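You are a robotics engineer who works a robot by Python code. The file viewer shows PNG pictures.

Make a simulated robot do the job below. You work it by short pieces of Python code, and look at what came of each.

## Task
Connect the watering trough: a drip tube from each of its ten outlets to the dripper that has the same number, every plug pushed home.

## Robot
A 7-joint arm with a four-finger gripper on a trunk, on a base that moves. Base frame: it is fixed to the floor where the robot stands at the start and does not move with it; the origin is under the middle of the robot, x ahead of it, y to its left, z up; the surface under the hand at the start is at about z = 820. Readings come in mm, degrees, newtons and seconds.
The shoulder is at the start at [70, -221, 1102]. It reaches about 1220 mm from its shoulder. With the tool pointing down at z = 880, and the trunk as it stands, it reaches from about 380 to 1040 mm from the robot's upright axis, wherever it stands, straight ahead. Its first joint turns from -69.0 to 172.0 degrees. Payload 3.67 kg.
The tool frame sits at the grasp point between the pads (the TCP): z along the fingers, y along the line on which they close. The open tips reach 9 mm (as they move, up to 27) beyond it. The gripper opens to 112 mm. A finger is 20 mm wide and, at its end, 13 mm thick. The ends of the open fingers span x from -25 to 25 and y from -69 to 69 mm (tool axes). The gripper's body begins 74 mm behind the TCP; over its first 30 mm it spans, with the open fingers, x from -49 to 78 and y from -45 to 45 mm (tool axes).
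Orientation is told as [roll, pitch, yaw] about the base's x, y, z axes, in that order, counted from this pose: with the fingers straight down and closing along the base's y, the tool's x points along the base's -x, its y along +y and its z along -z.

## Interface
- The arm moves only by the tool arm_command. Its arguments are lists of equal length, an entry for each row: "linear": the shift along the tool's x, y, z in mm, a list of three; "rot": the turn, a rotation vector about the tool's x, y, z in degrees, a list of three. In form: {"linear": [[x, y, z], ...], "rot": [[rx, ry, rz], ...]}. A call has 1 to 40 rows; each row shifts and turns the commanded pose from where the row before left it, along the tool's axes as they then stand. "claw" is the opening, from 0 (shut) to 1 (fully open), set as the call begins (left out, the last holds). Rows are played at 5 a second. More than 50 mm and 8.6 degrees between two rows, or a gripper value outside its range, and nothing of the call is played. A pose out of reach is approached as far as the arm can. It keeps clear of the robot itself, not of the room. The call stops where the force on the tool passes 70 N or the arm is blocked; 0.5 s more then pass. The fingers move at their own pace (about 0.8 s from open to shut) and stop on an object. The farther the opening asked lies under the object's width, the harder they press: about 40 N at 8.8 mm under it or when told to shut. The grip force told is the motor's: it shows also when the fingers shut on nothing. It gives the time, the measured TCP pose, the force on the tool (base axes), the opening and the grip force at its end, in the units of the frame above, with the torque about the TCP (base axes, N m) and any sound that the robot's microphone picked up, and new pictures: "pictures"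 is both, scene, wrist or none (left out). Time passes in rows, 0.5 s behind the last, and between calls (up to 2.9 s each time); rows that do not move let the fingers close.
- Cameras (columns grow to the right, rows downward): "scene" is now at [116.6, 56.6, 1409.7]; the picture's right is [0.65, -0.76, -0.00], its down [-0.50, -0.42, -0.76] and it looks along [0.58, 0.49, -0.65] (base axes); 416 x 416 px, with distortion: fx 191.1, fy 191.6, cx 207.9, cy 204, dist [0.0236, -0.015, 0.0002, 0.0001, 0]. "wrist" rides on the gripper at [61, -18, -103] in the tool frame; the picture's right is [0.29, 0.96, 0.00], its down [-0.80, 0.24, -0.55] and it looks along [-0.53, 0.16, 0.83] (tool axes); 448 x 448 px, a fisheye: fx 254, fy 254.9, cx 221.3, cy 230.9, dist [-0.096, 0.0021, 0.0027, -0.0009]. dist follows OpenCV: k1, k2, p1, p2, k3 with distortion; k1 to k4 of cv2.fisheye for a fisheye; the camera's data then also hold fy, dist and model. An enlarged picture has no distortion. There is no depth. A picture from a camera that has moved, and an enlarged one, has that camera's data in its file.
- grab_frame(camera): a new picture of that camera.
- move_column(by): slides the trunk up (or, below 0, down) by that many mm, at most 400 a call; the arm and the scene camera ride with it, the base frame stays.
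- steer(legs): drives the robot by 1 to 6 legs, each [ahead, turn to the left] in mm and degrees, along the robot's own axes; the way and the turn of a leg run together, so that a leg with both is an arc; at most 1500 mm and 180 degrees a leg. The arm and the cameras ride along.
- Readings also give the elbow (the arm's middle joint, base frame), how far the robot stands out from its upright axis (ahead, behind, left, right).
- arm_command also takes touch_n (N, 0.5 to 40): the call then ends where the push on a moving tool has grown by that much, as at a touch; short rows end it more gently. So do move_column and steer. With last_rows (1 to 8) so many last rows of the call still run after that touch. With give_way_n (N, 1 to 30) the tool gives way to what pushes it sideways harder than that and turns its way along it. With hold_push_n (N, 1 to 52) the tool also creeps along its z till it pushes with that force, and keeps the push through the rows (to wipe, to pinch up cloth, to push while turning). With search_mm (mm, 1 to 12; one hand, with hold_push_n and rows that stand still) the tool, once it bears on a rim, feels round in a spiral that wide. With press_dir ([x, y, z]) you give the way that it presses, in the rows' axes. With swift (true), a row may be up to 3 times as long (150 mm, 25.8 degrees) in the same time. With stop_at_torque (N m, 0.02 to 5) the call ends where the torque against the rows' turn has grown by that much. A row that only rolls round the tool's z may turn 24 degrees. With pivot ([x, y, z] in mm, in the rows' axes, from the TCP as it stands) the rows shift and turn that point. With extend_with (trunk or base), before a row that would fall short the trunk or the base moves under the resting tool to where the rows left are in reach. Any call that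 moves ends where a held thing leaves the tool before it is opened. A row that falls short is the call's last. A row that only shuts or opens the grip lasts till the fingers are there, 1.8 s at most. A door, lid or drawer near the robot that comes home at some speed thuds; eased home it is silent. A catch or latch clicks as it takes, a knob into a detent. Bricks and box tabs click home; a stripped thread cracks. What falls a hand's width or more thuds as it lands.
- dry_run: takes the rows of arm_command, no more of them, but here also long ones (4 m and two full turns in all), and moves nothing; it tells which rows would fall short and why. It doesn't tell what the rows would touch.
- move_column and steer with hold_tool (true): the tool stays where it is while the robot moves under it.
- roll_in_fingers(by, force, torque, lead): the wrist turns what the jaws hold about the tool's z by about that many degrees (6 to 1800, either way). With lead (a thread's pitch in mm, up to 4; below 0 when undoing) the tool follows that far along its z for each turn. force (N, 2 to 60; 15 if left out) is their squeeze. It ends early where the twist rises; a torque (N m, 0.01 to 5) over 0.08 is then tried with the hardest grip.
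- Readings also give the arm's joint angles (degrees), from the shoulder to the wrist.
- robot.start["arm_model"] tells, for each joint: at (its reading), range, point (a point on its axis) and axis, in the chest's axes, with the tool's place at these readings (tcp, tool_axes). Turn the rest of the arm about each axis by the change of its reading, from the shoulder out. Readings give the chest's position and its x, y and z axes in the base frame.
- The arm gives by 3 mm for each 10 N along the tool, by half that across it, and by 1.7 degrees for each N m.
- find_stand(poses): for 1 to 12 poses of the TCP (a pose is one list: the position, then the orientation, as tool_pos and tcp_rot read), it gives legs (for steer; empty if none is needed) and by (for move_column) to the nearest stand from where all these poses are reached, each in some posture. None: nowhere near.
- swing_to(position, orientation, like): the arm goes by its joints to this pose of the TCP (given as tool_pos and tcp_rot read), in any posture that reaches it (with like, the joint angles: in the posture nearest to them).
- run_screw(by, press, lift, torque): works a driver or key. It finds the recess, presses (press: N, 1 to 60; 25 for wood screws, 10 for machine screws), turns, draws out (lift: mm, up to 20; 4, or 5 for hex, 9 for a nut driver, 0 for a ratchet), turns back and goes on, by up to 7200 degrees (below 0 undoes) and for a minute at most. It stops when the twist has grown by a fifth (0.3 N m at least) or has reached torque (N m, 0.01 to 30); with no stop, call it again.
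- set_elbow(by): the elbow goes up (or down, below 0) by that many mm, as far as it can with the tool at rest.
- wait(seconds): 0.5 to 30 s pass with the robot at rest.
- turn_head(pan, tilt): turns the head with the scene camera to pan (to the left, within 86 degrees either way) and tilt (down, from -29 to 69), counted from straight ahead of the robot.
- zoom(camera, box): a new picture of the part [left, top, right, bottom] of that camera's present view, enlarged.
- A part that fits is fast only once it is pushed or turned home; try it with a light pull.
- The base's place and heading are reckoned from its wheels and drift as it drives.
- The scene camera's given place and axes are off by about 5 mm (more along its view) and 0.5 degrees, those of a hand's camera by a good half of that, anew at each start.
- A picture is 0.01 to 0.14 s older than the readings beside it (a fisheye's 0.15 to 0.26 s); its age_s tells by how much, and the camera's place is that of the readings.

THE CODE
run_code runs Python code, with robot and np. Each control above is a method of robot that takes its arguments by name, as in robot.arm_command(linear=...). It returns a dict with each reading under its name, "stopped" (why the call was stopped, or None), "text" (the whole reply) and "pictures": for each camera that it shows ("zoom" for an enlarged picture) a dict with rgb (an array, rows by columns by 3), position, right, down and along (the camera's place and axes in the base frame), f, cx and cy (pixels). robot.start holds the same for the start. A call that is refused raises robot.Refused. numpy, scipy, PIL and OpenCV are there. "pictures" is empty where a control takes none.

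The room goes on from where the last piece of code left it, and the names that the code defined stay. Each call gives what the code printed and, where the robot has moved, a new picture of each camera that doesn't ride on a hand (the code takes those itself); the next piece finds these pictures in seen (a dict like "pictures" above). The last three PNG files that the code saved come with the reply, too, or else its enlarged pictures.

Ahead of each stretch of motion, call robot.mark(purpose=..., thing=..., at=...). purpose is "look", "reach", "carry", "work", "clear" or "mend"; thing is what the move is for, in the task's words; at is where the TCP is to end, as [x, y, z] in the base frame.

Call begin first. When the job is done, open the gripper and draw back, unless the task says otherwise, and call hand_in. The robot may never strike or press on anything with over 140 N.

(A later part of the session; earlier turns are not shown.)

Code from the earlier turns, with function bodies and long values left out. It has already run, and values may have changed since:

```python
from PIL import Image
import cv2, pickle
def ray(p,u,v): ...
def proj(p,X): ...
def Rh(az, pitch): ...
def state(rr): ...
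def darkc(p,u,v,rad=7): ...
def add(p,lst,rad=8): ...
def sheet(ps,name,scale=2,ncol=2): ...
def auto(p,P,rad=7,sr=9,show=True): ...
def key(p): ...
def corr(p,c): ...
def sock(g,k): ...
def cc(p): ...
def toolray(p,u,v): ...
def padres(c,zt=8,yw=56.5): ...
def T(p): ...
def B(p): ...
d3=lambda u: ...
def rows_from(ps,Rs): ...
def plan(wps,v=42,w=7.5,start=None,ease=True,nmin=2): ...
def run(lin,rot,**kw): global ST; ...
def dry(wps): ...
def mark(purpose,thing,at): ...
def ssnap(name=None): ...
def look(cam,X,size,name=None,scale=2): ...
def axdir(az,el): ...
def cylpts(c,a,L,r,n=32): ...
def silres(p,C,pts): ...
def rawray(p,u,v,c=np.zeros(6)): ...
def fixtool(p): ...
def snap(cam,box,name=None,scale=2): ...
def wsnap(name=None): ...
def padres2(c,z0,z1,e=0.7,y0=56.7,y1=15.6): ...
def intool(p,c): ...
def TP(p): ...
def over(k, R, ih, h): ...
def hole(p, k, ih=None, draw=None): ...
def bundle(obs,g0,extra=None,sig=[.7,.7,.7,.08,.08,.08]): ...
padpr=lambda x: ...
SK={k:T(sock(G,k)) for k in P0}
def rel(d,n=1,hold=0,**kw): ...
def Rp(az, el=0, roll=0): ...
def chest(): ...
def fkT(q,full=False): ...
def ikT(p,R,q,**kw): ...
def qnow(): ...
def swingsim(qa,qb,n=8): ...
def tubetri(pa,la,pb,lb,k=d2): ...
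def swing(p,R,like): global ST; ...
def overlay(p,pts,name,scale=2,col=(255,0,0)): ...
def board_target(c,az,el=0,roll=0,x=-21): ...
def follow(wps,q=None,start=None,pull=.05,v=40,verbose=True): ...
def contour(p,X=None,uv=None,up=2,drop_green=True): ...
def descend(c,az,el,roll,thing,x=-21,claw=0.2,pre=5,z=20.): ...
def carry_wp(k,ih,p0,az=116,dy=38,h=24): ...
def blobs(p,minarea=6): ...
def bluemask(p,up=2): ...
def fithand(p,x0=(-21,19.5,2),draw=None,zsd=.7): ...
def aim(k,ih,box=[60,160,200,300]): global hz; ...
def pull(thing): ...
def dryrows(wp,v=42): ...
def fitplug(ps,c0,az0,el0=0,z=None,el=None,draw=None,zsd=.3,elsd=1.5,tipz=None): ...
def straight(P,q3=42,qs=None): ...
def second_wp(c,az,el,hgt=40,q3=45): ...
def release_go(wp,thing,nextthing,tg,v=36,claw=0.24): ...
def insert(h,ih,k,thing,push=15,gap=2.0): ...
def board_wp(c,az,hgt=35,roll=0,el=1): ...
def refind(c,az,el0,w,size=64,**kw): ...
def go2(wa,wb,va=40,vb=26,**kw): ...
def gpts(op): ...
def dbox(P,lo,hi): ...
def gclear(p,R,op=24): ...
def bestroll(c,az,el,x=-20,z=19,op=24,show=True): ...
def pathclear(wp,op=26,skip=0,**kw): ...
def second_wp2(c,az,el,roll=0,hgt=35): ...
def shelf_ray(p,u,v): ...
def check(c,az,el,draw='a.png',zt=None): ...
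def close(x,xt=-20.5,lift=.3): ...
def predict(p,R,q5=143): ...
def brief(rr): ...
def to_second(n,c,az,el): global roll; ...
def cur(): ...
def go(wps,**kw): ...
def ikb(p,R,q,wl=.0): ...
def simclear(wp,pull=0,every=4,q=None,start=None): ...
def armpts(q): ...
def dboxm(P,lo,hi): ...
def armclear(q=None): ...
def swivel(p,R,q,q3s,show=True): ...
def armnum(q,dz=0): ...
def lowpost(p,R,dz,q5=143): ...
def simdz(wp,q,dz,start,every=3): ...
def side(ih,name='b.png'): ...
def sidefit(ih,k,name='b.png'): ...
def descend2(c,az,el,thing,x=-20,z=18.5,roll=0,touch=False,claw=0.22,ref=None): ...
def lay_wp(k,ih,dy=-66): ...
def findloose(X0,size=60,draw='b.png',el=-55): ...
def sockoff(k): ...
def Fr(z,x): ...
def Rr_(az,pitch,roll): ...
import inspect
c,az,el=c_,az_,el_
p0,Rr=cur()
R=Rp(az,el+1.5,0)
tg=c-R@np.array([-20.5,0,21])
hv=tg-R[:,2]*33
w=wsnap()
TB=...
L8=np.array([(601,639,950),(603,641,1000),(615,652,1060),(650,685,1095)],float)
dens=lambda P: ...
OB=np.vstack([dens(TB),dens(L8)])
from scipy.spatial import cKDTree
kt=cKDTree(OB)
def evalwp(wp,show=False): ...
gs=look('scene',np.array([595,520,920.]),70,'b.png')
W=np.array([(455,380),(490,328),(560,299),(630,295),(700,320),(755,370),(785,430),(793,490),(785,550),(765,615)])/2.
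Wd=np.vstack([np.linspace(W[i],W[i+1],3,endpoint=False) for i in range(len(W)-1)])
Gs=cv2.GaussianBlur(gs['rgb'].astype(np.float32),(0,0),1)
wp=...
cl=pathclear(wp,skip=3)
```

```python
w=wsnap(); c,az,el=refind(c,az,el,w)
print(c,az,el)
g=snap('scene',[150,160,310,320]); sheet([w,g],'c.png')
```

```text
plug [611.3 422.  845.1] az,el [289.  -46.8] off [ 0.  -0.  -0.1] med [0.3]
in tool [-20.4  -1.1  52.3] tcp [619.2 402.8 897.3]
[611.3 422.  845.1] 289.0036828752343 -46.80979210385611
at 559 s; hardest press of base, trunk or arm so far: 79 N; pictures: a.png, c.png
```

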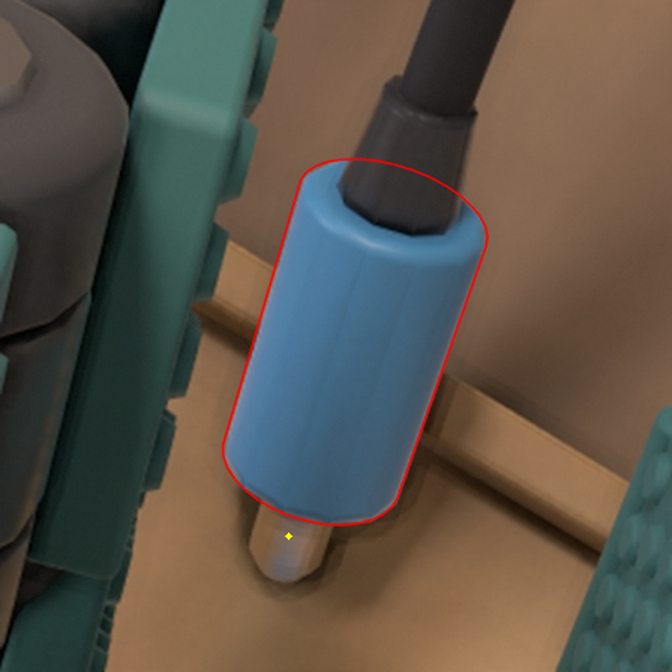

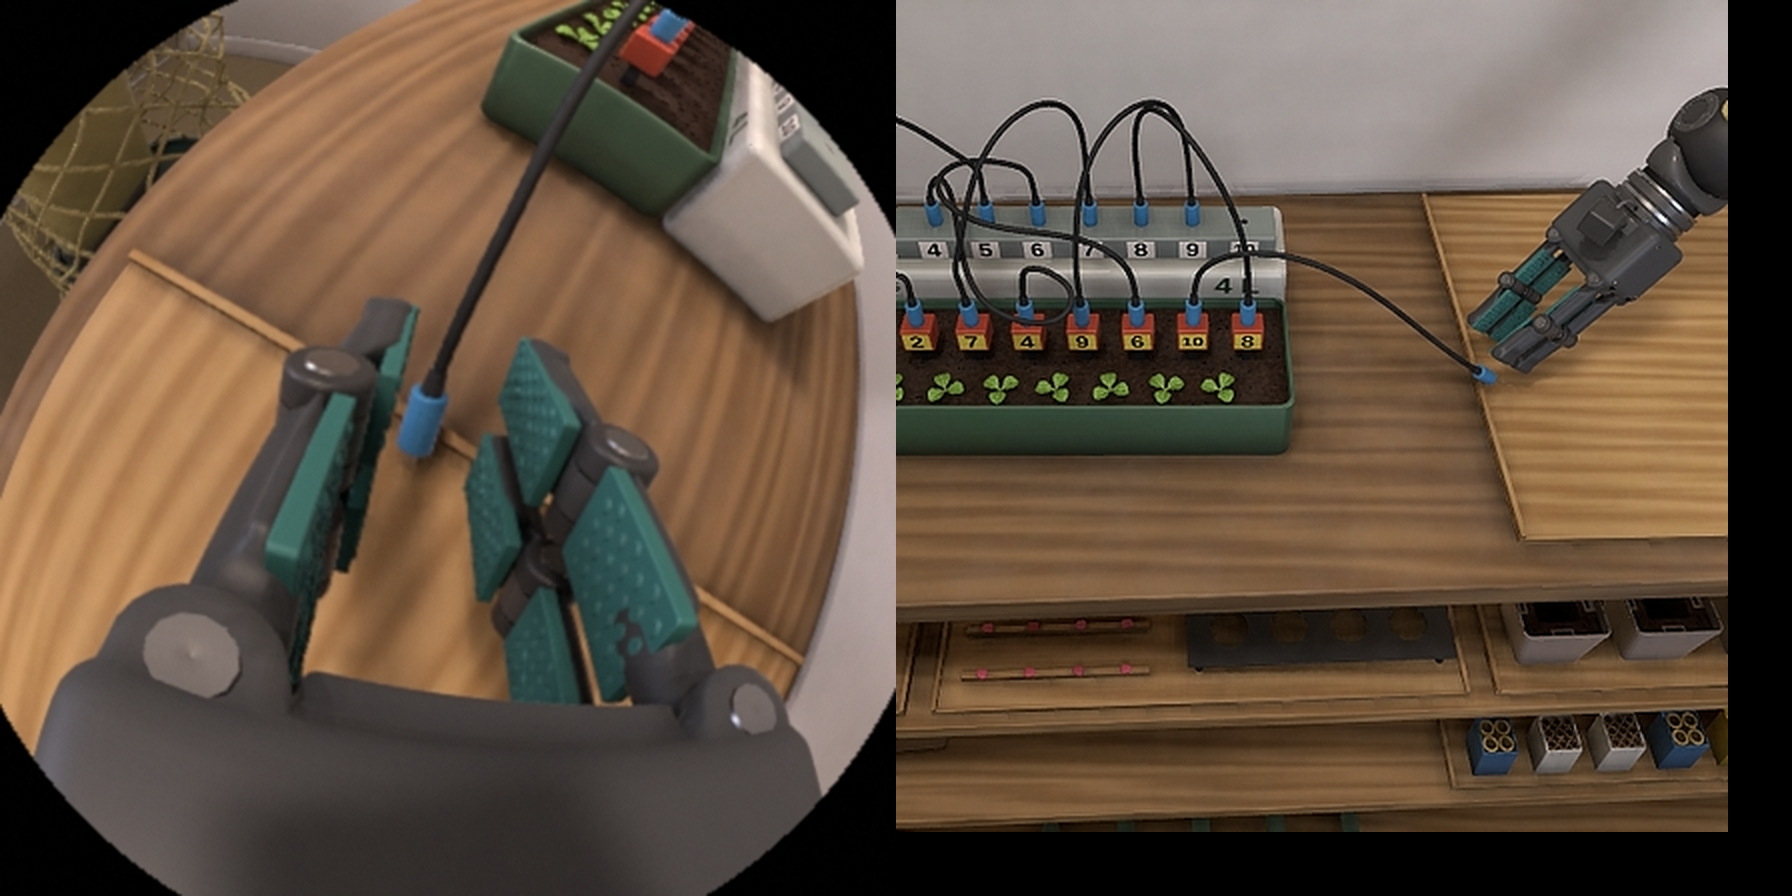

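```python
descend2(c,az,el+1.5,'drip tube 10, outlet plug',roll=0,ref=TP(w),x=-20.5,z=20)
```

```text
t=561.0 pos=[609.4 423.5 874.7] F=[0.2 0.5 0.4] w=24.8 q=[120, 60, 22, 99, -17, -50, 66] stop=
    ['stops so far: 2']
at 561 s; hardest press of base, trunk or arm so far: 79 N; pictures: scene
```

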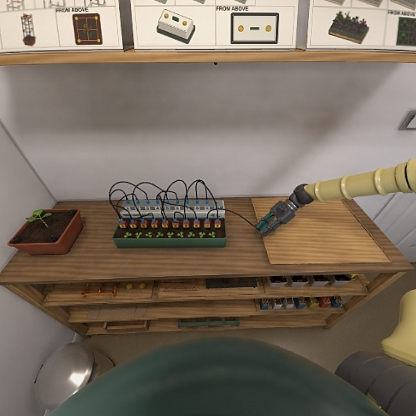

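```python
x=check(c,az,el); w=wsnap(); g=look('scene',c,30); sheet([w,g],'c.png')
```

```text
plug [611.  422.4 846.2] az,el [289.  -48.4] off [ 0.   0.  -0.1] med [0.72]
in tool [-19.6  -1.3  19.7] pitch 3.3 yaw -0.1 tcp [612.2 422.6 874.1]
at 561 s; hardest press of base, trunk or arm so far: 79 N; pictures: a.png, c.png
```

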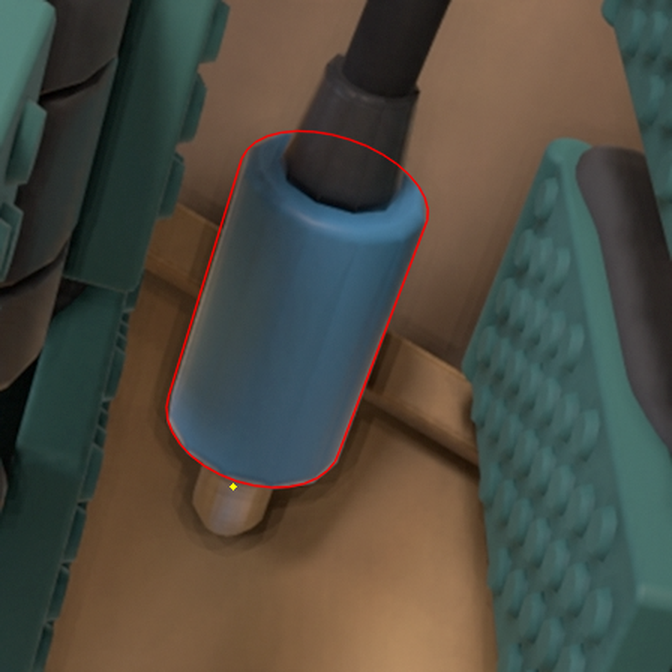

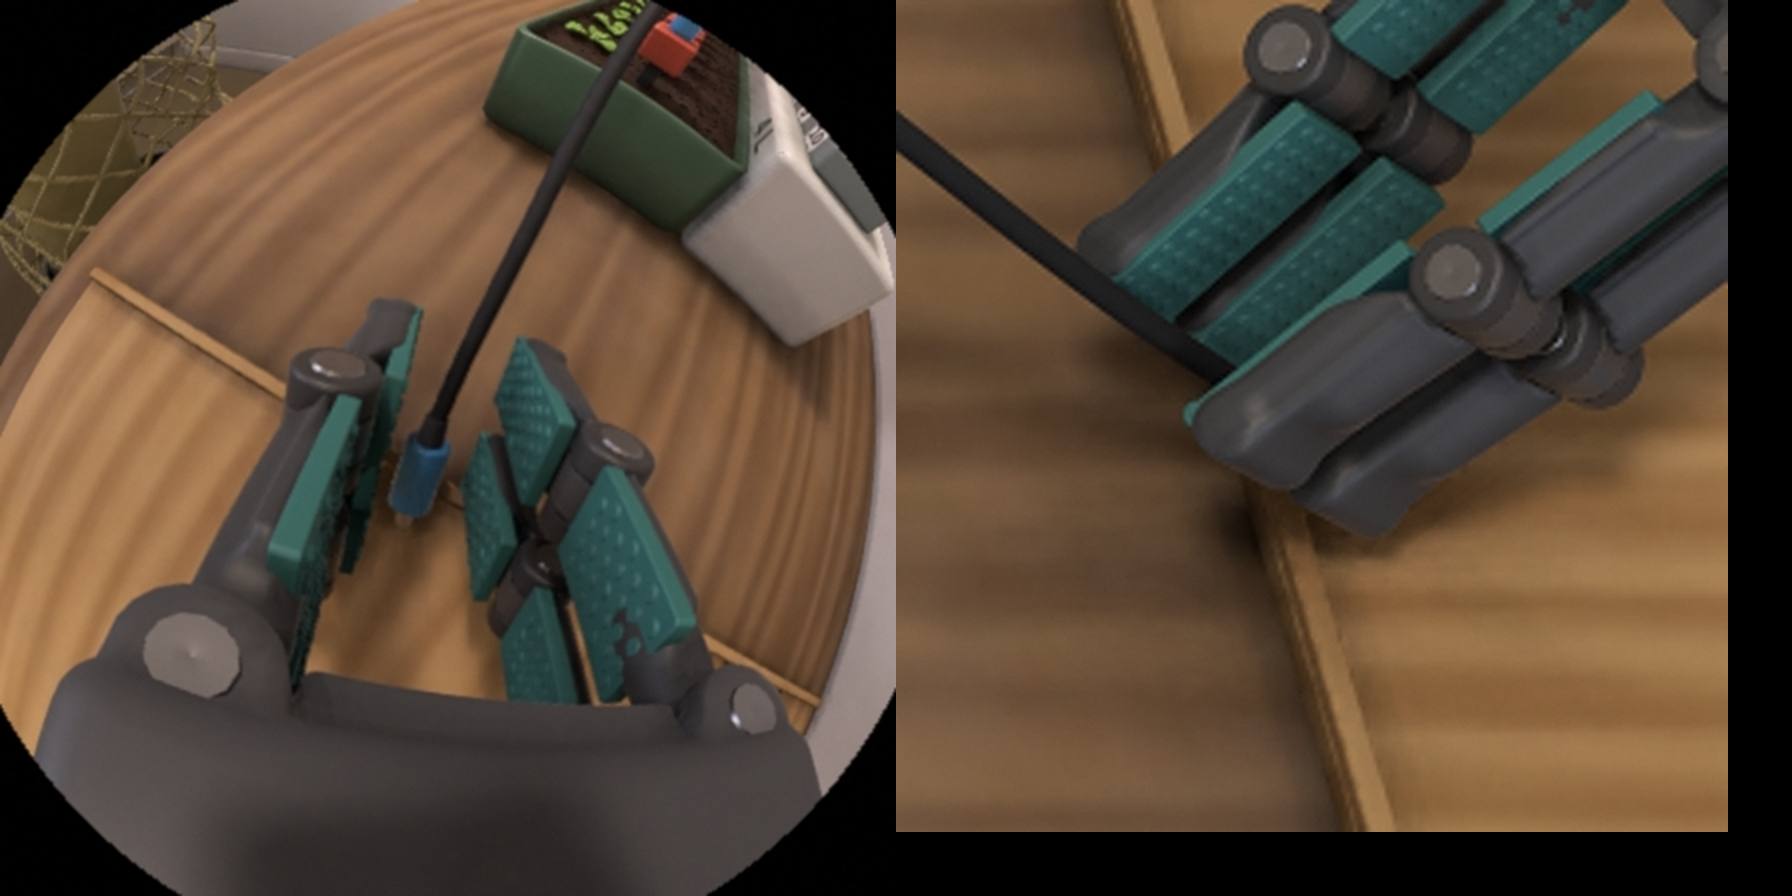

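```python
run([[0,0,0]]*2,[[0,0,0]]*2,claw=0.0)
```

```text
t=562.0 pos=[610.4 422.9 873.8] F=[-0.7 -0.2 -0.1] w=12.7 q=[120, 60, 22, 99, -17, -50, 66] stop=
    ['mean force: [0.06, -0.08, 0.06]', 'stops so far: 2']
at 562 s; hardest press of base, trunk or arm so far: 79 N; pictures: scene
```

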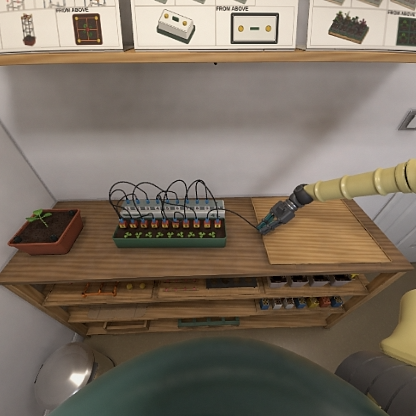

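```python
hh=snap('wrist',[185,210,245,270]);ih=fithand(hh,x0=(-20.8,21,1.5),draw='a.png');print(ih,cur(),SK['o10'])
p0,Rr=cur()
Ro=Rh(114,ih[2]);hvo=over('o10',Ro,ih,24)-Ro[:,1]*1.5
wp=[(p0+[0,6,30],Rh(109,40)),((604,495,985),Rh(106,24)),((612,560,1085),Rh(104,9)),((665,590,1112),Rh(109,3)),((708,615,1080),Rh(113,ih[2])),(hvo+[0,-1,28],Ro),(hvo,Ro)]
print(hvo);dryrows(wp,30);simclear(wp)
```

```text
in hand x,z,pitch,y [-21.7  21.    1.5  -0.3] med 0.65 79
[-21.7  21.    1.5  -0.3] (array([610.4, 422.9, 873.8]), array([[-0.2,  0.9, -0.2],
       [ 0.7,  0.3,  0.7],
       [ 0.7,  0. , -0.7]])) [703.7 638.9 945.6]
[ 710.7  619.6 1002.5]
18 every row is in reach
[121, 61, 22, 99, -16, -52, 66] 0 elbow [ 348.   80. 1346.] wrist [ 663.  271. 1037.] axis to manifold,drippers,bench,shelf [351. 369. 207. 286.]
[121, 64, 29, 101, -6, -57, 65] 0 elbow [ 331.   63. 1335.] wrist [ 661.  289. 1068.] axis to manifold,drippers,bench,shelf [344. 363. 238. 296.]
[119, 65, 36, 104, 5, -58, 66] 0 elbow [ 329.   61. 1332.] wrist [ 661.  324. 1102.] axis to manifold,drippers,bench,shelf [326. 347. 272. 290.]
[115, 60, 43, 99, 16, -63, 64] 0 elbow [ 366.   92. 1332.] wrist [ 703.  367. 1127.] axis to manifold,drippers,bench,shelf [303. 334. 297. 259.]
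[104, 49, 48, 83, 21, -76, 61] 0 elbow [ 441.  174. 1305.] wrist [ 795.  412. 1082.] axis to manifold,drippers,bench,shelf [249. 316. 252. 238.]
[98, 46, 48, 78, 21, -78, 56] 0 elbow [ 459.  197. 1266.] wrist [ 801.  417. 1008.] axis to manifold,drippers,bench,shelf [214. 286. 178. 260.]
at 562 s; hardest press of base, trunk or arm so far: 79 N; pictures: scene, a.png
```

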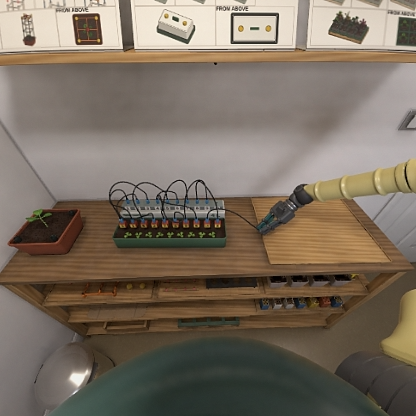

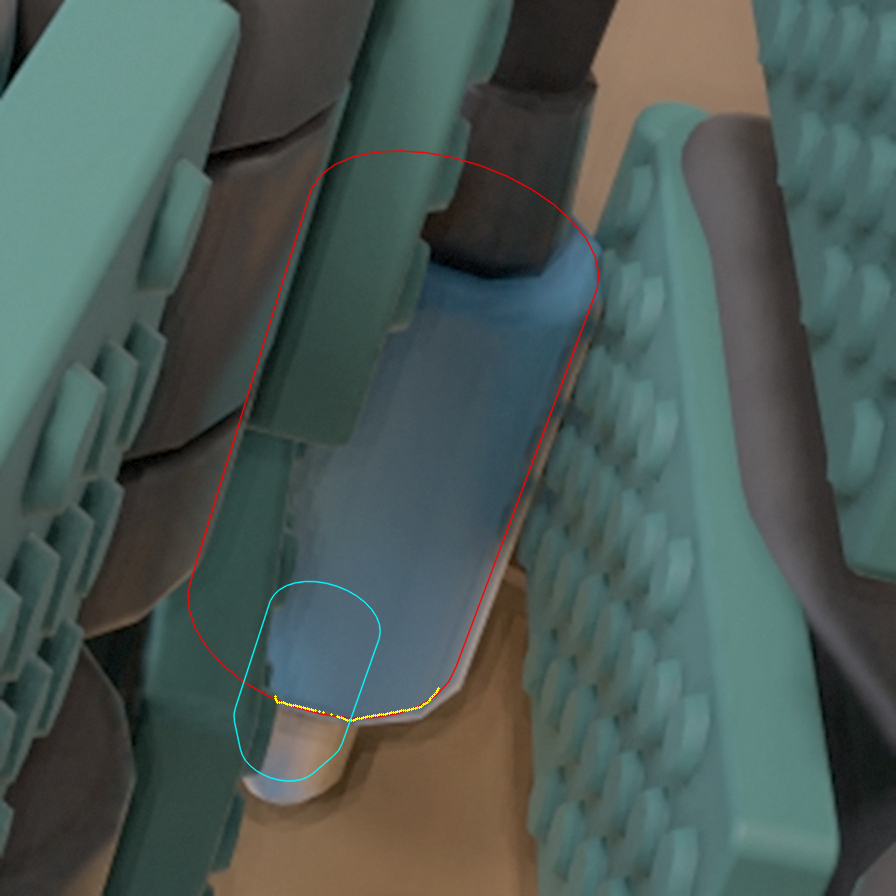

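```python
mark('carry','drip tube 10, outlet plug',hvo);go(wp,v=30)
```

```text
t=565.8 pos=[ 710.2  619.7 1003.4] F=[-0.2 -0.6 -0.6] w=12.7 q=[98, 46, 48, 79, 21, -77, 56] stop=
    ['stops so far: 2']
at 566 s; hardest press of base, trunk or arm so far: 79 N; pictures: scene
```

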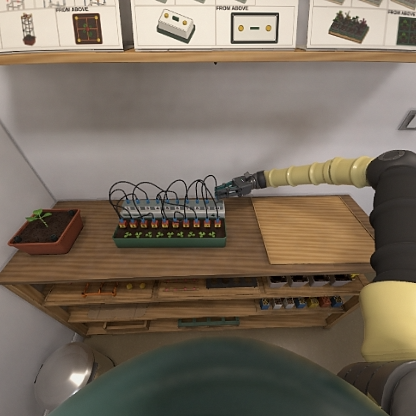

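```python
ih,hl,w,g=aim('o10',ih,[140,165,260,285]);print(ih,hl)
ih2=sidefit(ih,'o10');print(ih2)
```

```text
in hand x,z,pitch,y [-21.8  21.    1.5  -0.1] med 0.63 74
hole o10 off [0.46, -4.87] r 3.49 n 40 score 1601 in tool [-56.6  -0.9  16.8]
[-21.8  21.    1.5  -0.1] [-56.6  -0.9  16.8]
off [-1.6 -0.5] [[19.0, -21.51002210582493, 1.8474630354377848], [21.0, -8.569208844660182, 1.6966580563936438], [23.0, 5.475425903642133, 1.4897267809664185], [25.0, 19.519180045047676, 1.368158400665606]] z 22.2
in hand x,z,pitch,y [-22.8  22.2   1.5   0.1] med 0.72 69
[-22.8  22.2   1.5   0.1]
at 566 s; hardest press of base, trunk or arm so far: 79 N; pictures: a.png, c.png, b.png
```

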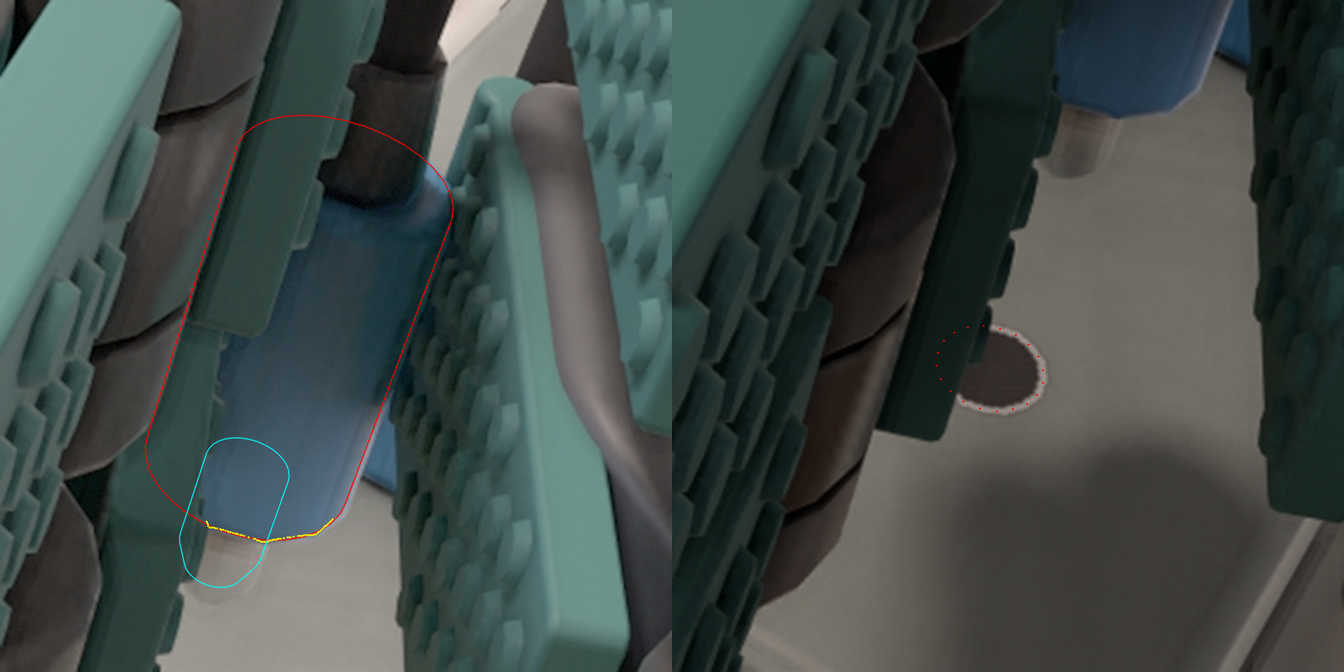

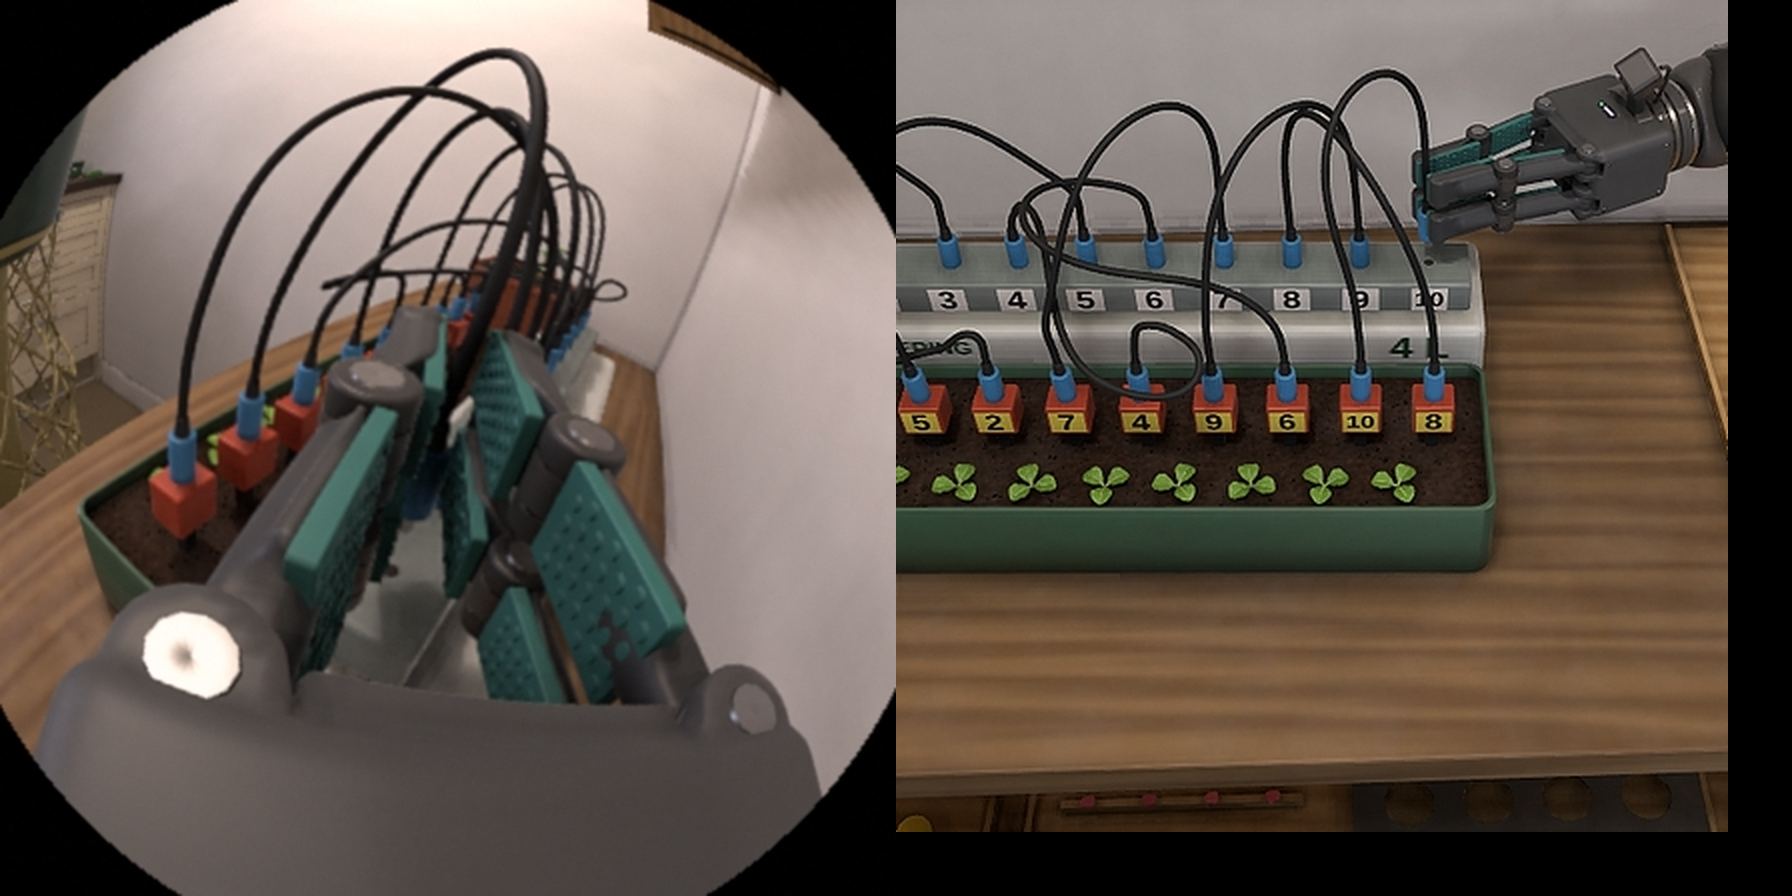

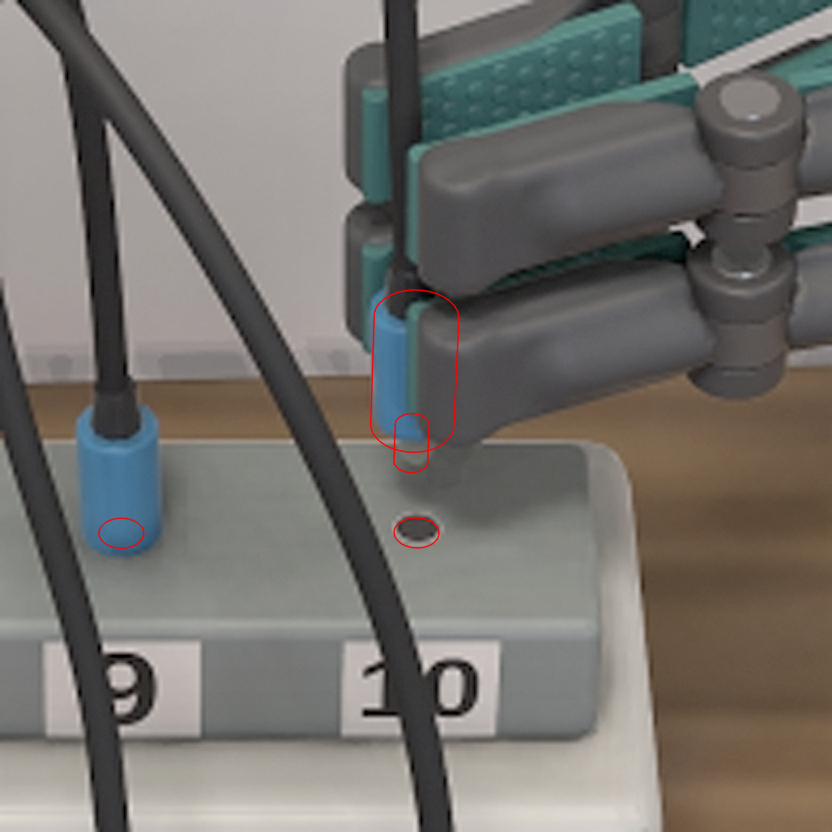

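```python
w=wsnap();print(TP(w)[0],cur()[0],w.get('age_s'))
hz=look('wrist',SK['o10'],60);c5,rad=hole(hz,'o10',draw='b.png');print(TP(hz)[0],intool(hz,c5))
tp,tR=TP(hz);print(tR.round(3),cur()[1].round(3))
h2=snap('wrist',[165,215,255,305],'a.png')
g=look('scene',SK['o10']+[0,0,25],14,'c.png')
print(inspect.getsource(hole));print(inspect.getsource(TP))
```

```text
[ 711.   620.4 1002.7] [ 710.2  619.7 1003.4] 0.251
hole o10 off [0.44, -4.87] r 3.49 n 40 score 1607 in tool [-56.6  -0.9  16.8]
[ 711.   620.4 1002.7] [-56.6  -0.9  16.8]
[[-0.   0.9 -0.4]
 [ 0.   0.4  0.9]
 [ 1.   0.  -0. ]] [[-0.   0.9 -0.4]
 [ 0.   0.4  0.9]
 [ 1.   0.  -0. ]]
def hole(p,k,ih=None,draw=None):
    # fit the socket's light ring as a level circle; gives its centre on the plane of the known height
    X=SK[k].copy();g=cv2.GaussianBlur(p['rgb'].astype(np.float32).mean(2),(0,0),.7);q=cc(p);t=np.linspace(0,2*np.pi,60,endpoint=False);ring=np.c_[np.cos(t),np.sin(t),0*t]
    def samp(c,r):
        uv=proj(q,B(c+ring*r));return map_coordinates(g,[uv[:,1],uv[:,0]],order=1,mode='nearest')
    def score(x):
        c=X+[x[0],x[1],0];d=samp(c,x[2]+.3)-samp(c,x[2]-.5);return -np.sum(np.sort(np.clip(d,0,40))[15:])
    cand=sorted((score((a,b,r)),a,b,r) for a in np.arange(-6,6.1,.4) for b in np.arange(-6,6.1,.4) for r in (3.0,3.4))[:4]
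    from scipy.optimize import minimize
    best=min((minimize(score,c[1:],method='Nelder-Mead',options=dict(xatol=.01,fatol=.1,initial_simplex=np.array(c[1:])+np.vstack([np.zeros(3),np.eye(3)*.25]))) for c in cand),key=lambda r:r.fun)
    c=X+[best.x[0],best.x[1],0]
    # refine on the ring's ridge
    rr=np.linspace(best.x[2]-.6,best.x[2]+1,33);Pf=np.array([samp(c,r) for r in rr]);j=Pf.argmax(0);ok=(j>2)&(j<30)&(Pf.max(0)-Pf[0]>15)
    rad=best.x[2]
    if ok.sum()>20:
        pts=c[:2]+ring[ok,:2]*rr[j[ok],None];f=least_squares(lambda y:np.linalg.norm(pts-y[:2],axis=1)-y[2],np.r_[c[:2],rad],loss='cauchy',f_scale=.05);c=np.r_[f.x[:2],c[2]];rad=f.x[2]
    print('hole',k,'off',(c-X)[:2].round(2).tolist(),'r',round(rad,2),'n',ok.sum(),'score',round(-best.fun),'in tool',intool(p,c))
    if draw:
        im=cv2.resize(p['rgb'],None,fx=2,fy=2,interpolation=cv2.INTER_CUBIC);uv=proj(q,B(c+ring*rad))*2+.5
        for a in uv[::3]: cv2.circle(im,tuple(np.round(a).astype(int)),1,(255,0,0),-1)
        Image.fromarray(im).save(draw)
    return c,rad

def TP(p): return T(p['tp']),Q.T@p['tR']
at 566 s; hardest press of base, trunk or arm so far: 79 N; pictures: b.png, a.png, c.png
```

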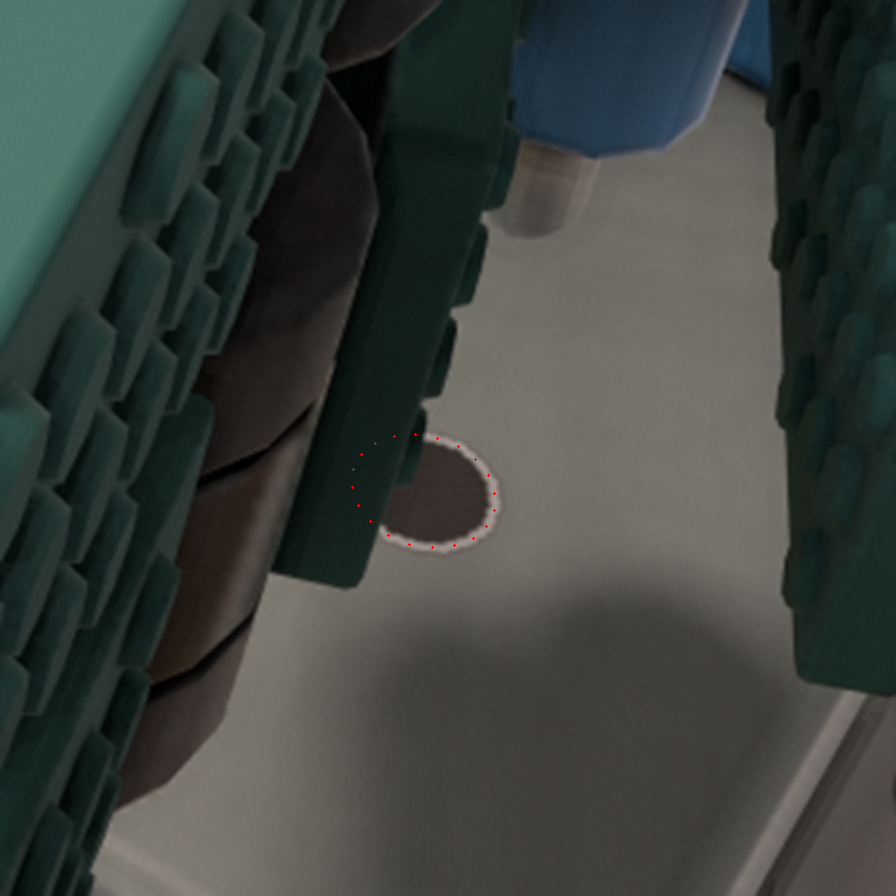

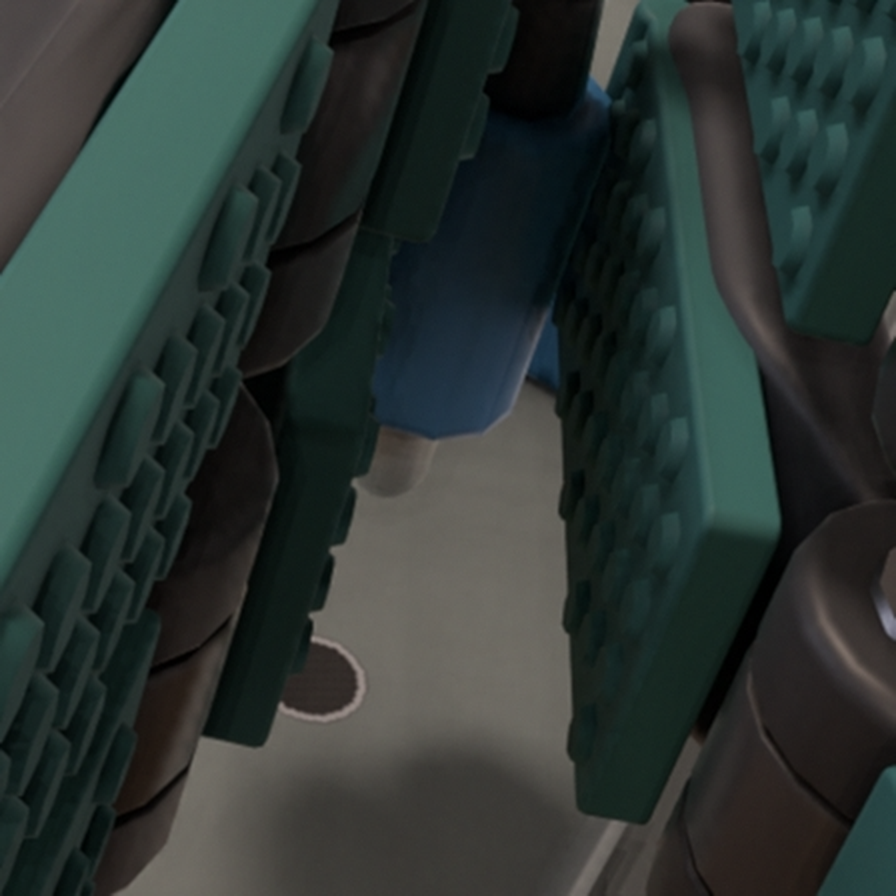

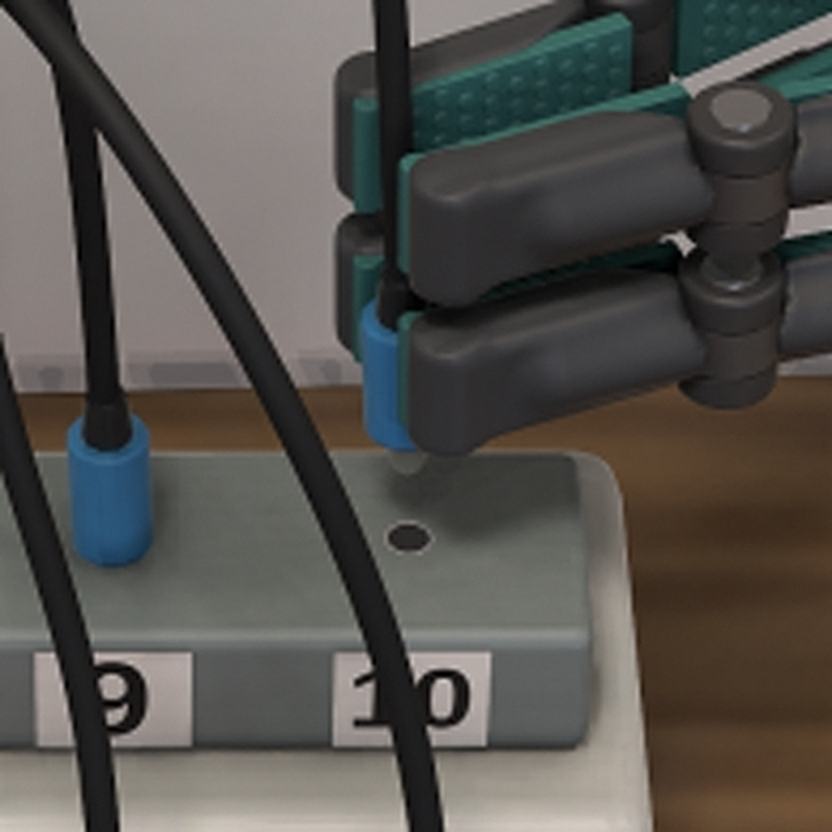

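```python
tp,tR=TP(hz);print(hz['f'],g['f'],hz['rgb'].shape,g['rgb'].shape)
def rT(p,u,v):
    o,d=ray(cc(p),u,v);return T(o),T(d)/np.linalg.norm(d)
o,dh=rT(hz,428/2,491/2);_,dt=rT(hz,540/2,198/2)
print('tool rays',tR.T@(o-tp),tR.T@dh/abs((tR.T@dh)[0]),tR.T@dt/abs((tR.T@dt)[0]),np.degrees(np.arccos(dh@dt)))
for zt in (20,21.5,23):
    t=(zt-(tR.T@(o-tp))[2])/(tR.T@dt)[2];tip=o+dt*t;ut=proj(cc(g),B(tip))[0]*2
    for xh in (-55,-57,-59,-61,-63):
        th=(xh-(tR.T@(o-tp))[0])/(tR.T@dh)[0];H=o+dh*th;uh=proj(cc(g),B(H))[0]*2
        print(zt,(tR.T@(tip-tp)).round(1),(tR.T@(H-tp)).round(1),'world d',(H-tip).round(1),'scene du,dv',(uh-ut).round(1),ut.round(),uh.round())
Image.fromarray(g['rgb'][200:290,160:250]).resize((900,900),Image.LANCZOS).point(lambda v:min(255,int(v*1.6))).save('a.png')
```

```text
1671.2 2875.8 (448, 448, 3) (416, 416, 3)
tool rays [ 60.4 -18.2 -97.4] [-1.   0.2  1. ] [-1.   0.2  1.2] 5.1761014742246205
20 [-40.1   0.4  20. ] [-55.   -0.9  15.2] world d [  0.9  -5.3 -14.8] scene du,dv [30.8 67.7] [420. 456.] [451. 523.]
20 [-40.1   0.4  20. ] [-57.   -0.6  17.1] world d [  0.4  -3.5 -16.9] scene du,dv [18.6 79.5] [420. 456.] [439. 535.]
20 [-40.1   0.4  20. ] [-59.   -0.3  19.1] world d [ -0.1  -1.6 -18.9] scene du,dv [ 6.4 91.3] [420. 456.] [426. 547.]
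20 [-40.1   0.4  20. ] [-61.   0.  21.] world d [ -0.5   0.3 -21. ] scene du,dv [ -5.8 103.1] [420. 456.] [414. 559.]
20 [-40.1   0.4  20. ] [-63.    0.3  23. ] world d [ -1.    2.1 -23. ] scene du,dv [-17.9 114.8] [420. 456.] [402. 571.]
21.5 [-41.3   0.7  21.5] [-55.   -0.9  15.2] world d [  1.3  -6.8 -13.5] scene du,dv [40.4 59.6] [410. 464.] [451. 523.]
21.5 [-41.3   0.7  21.5] [-57.   -0.6  17.1] world d [  0.8  -4.9 -15.5] scene du,dv [28.1 71.5] [410. 464.] [439. 535.]
21.5 [-41.3   0.7  21.5] [-59.   -0.3  19.1] world d [  0.3  -3.  -17.6] scene du,dv [15.9 83.3] [410. 464.] [426. 547.]
21.5 [-41.3   0.7  21.5] [-61.   0.  21.] world d [ -0.2  -1.2 -19.6] scene du,dv [ 3.7 95.1] [410. 464.] [414. 559.]
21.5 [-41.3   0.7  21.5] [-63.    0.3  23. ] world d [ -0.7   0.7 -21.7] scene du,dv [ -8.4 106.8] [410. 464.] [402. 571.]
23 [-42.6   0.9  23. ] [-55.   -0.9  15.2] world d [  1.6  -8.2 -12.2] scene du,dv [49.9 51.6] [401. 472.] [451. 523.]
23 [-42.6   0.9  23. ] [-57.   -0.6  17.1] world d [  1.2  -6.3 -14.2] scene du,dv [37.6 63.5] [401. 472.] [439. 535.]
23 [-42.6   0.9  23. ] [-59.   -0.3  19.1] world d [  0.7  -4.5 -16.3] scene du,dv [25.4 75.3] [401. 472.] [426. 547.]
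23 [-42.6   0.9  23. ] [-61.   0.  21.] world d [  0.2  -2.6 -18.3] scene du,dv [13.2 87. ] [401. 472.] [414. 559.]
23 [-42.6   0.9  23. ] [-63.    0.3  23. ] world d [ -0.3  -0.8 -20.4] scene du,dv [ 1.1 98.8] [401. 472.] [402. 571.]
at 566 s; hardest press of base, trunk or arm so far: 79 N; pictures: a.png
```

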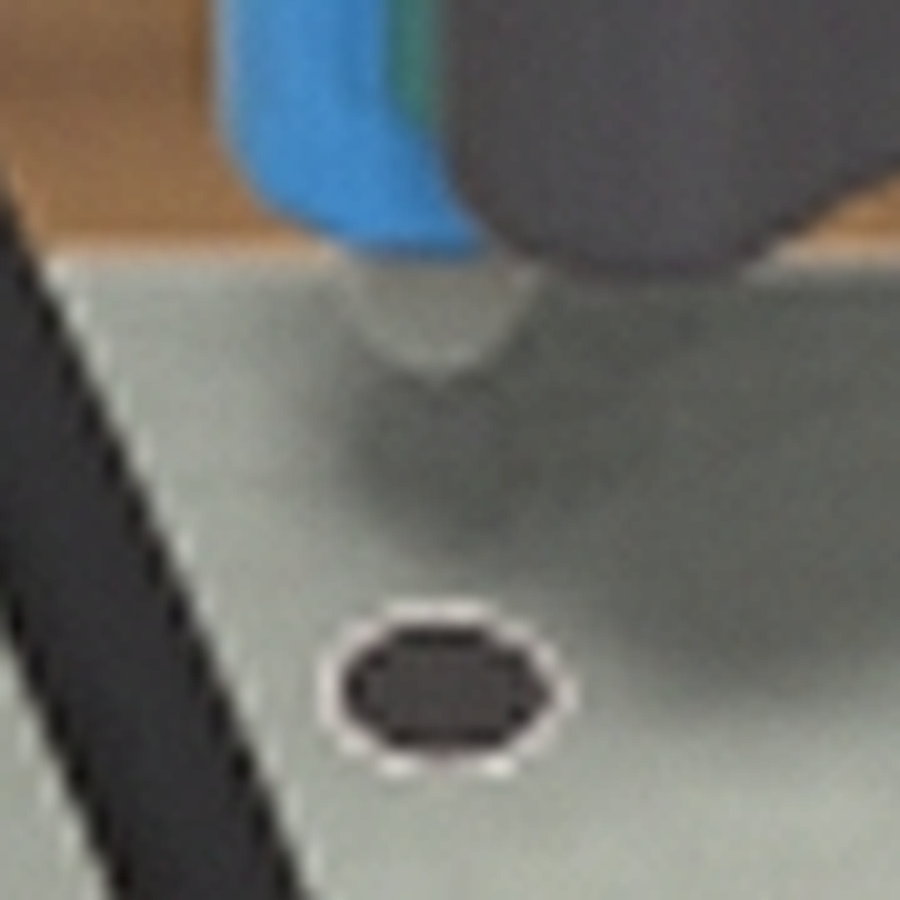

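```python
r=robot.wait(seconds=0.5);print(r['t'],T(np.array(r['tool_pos'])))
ih,hl,w,g=aim('o10',ih,[140,165,260,285]);print(ih,hl)
ih2=sidefit(ih,'o10');print(ih2)
```

```text
566.3 [ 710.3  619.7 1003.5]
in hand x,z,pitch,y [-21.8  21.    1.5  -0.1] med 0.7 69
hole o10 off [0.13, -1.5] r 3.57 n 40 score 1611 in tool [-56.6   0.1  20.2]
[-21.8  21.    1.5  -0.1] [-56.6   0.1  20.2]
off [-1.9 -0.3] [[19.0, -17.93640992830774, 1.7359360156778185], [21.0, -4.971043355846803, 1.6915665578610466], [23.0, 9.019120451325648, 1.4674816180292842], [25.0, 23.009674342814606, 1.4434289839878693]] z 21.7
in hand x,z,pitch,y [-22.4  21.7   1.5   0. ] med 0.7 66
[-22.4  21.7   1.5   0. ]
at 566 s; hardest press of base, trunk or arm so far: 79 N; pictures: scene, a.png, c.png, b.png
```

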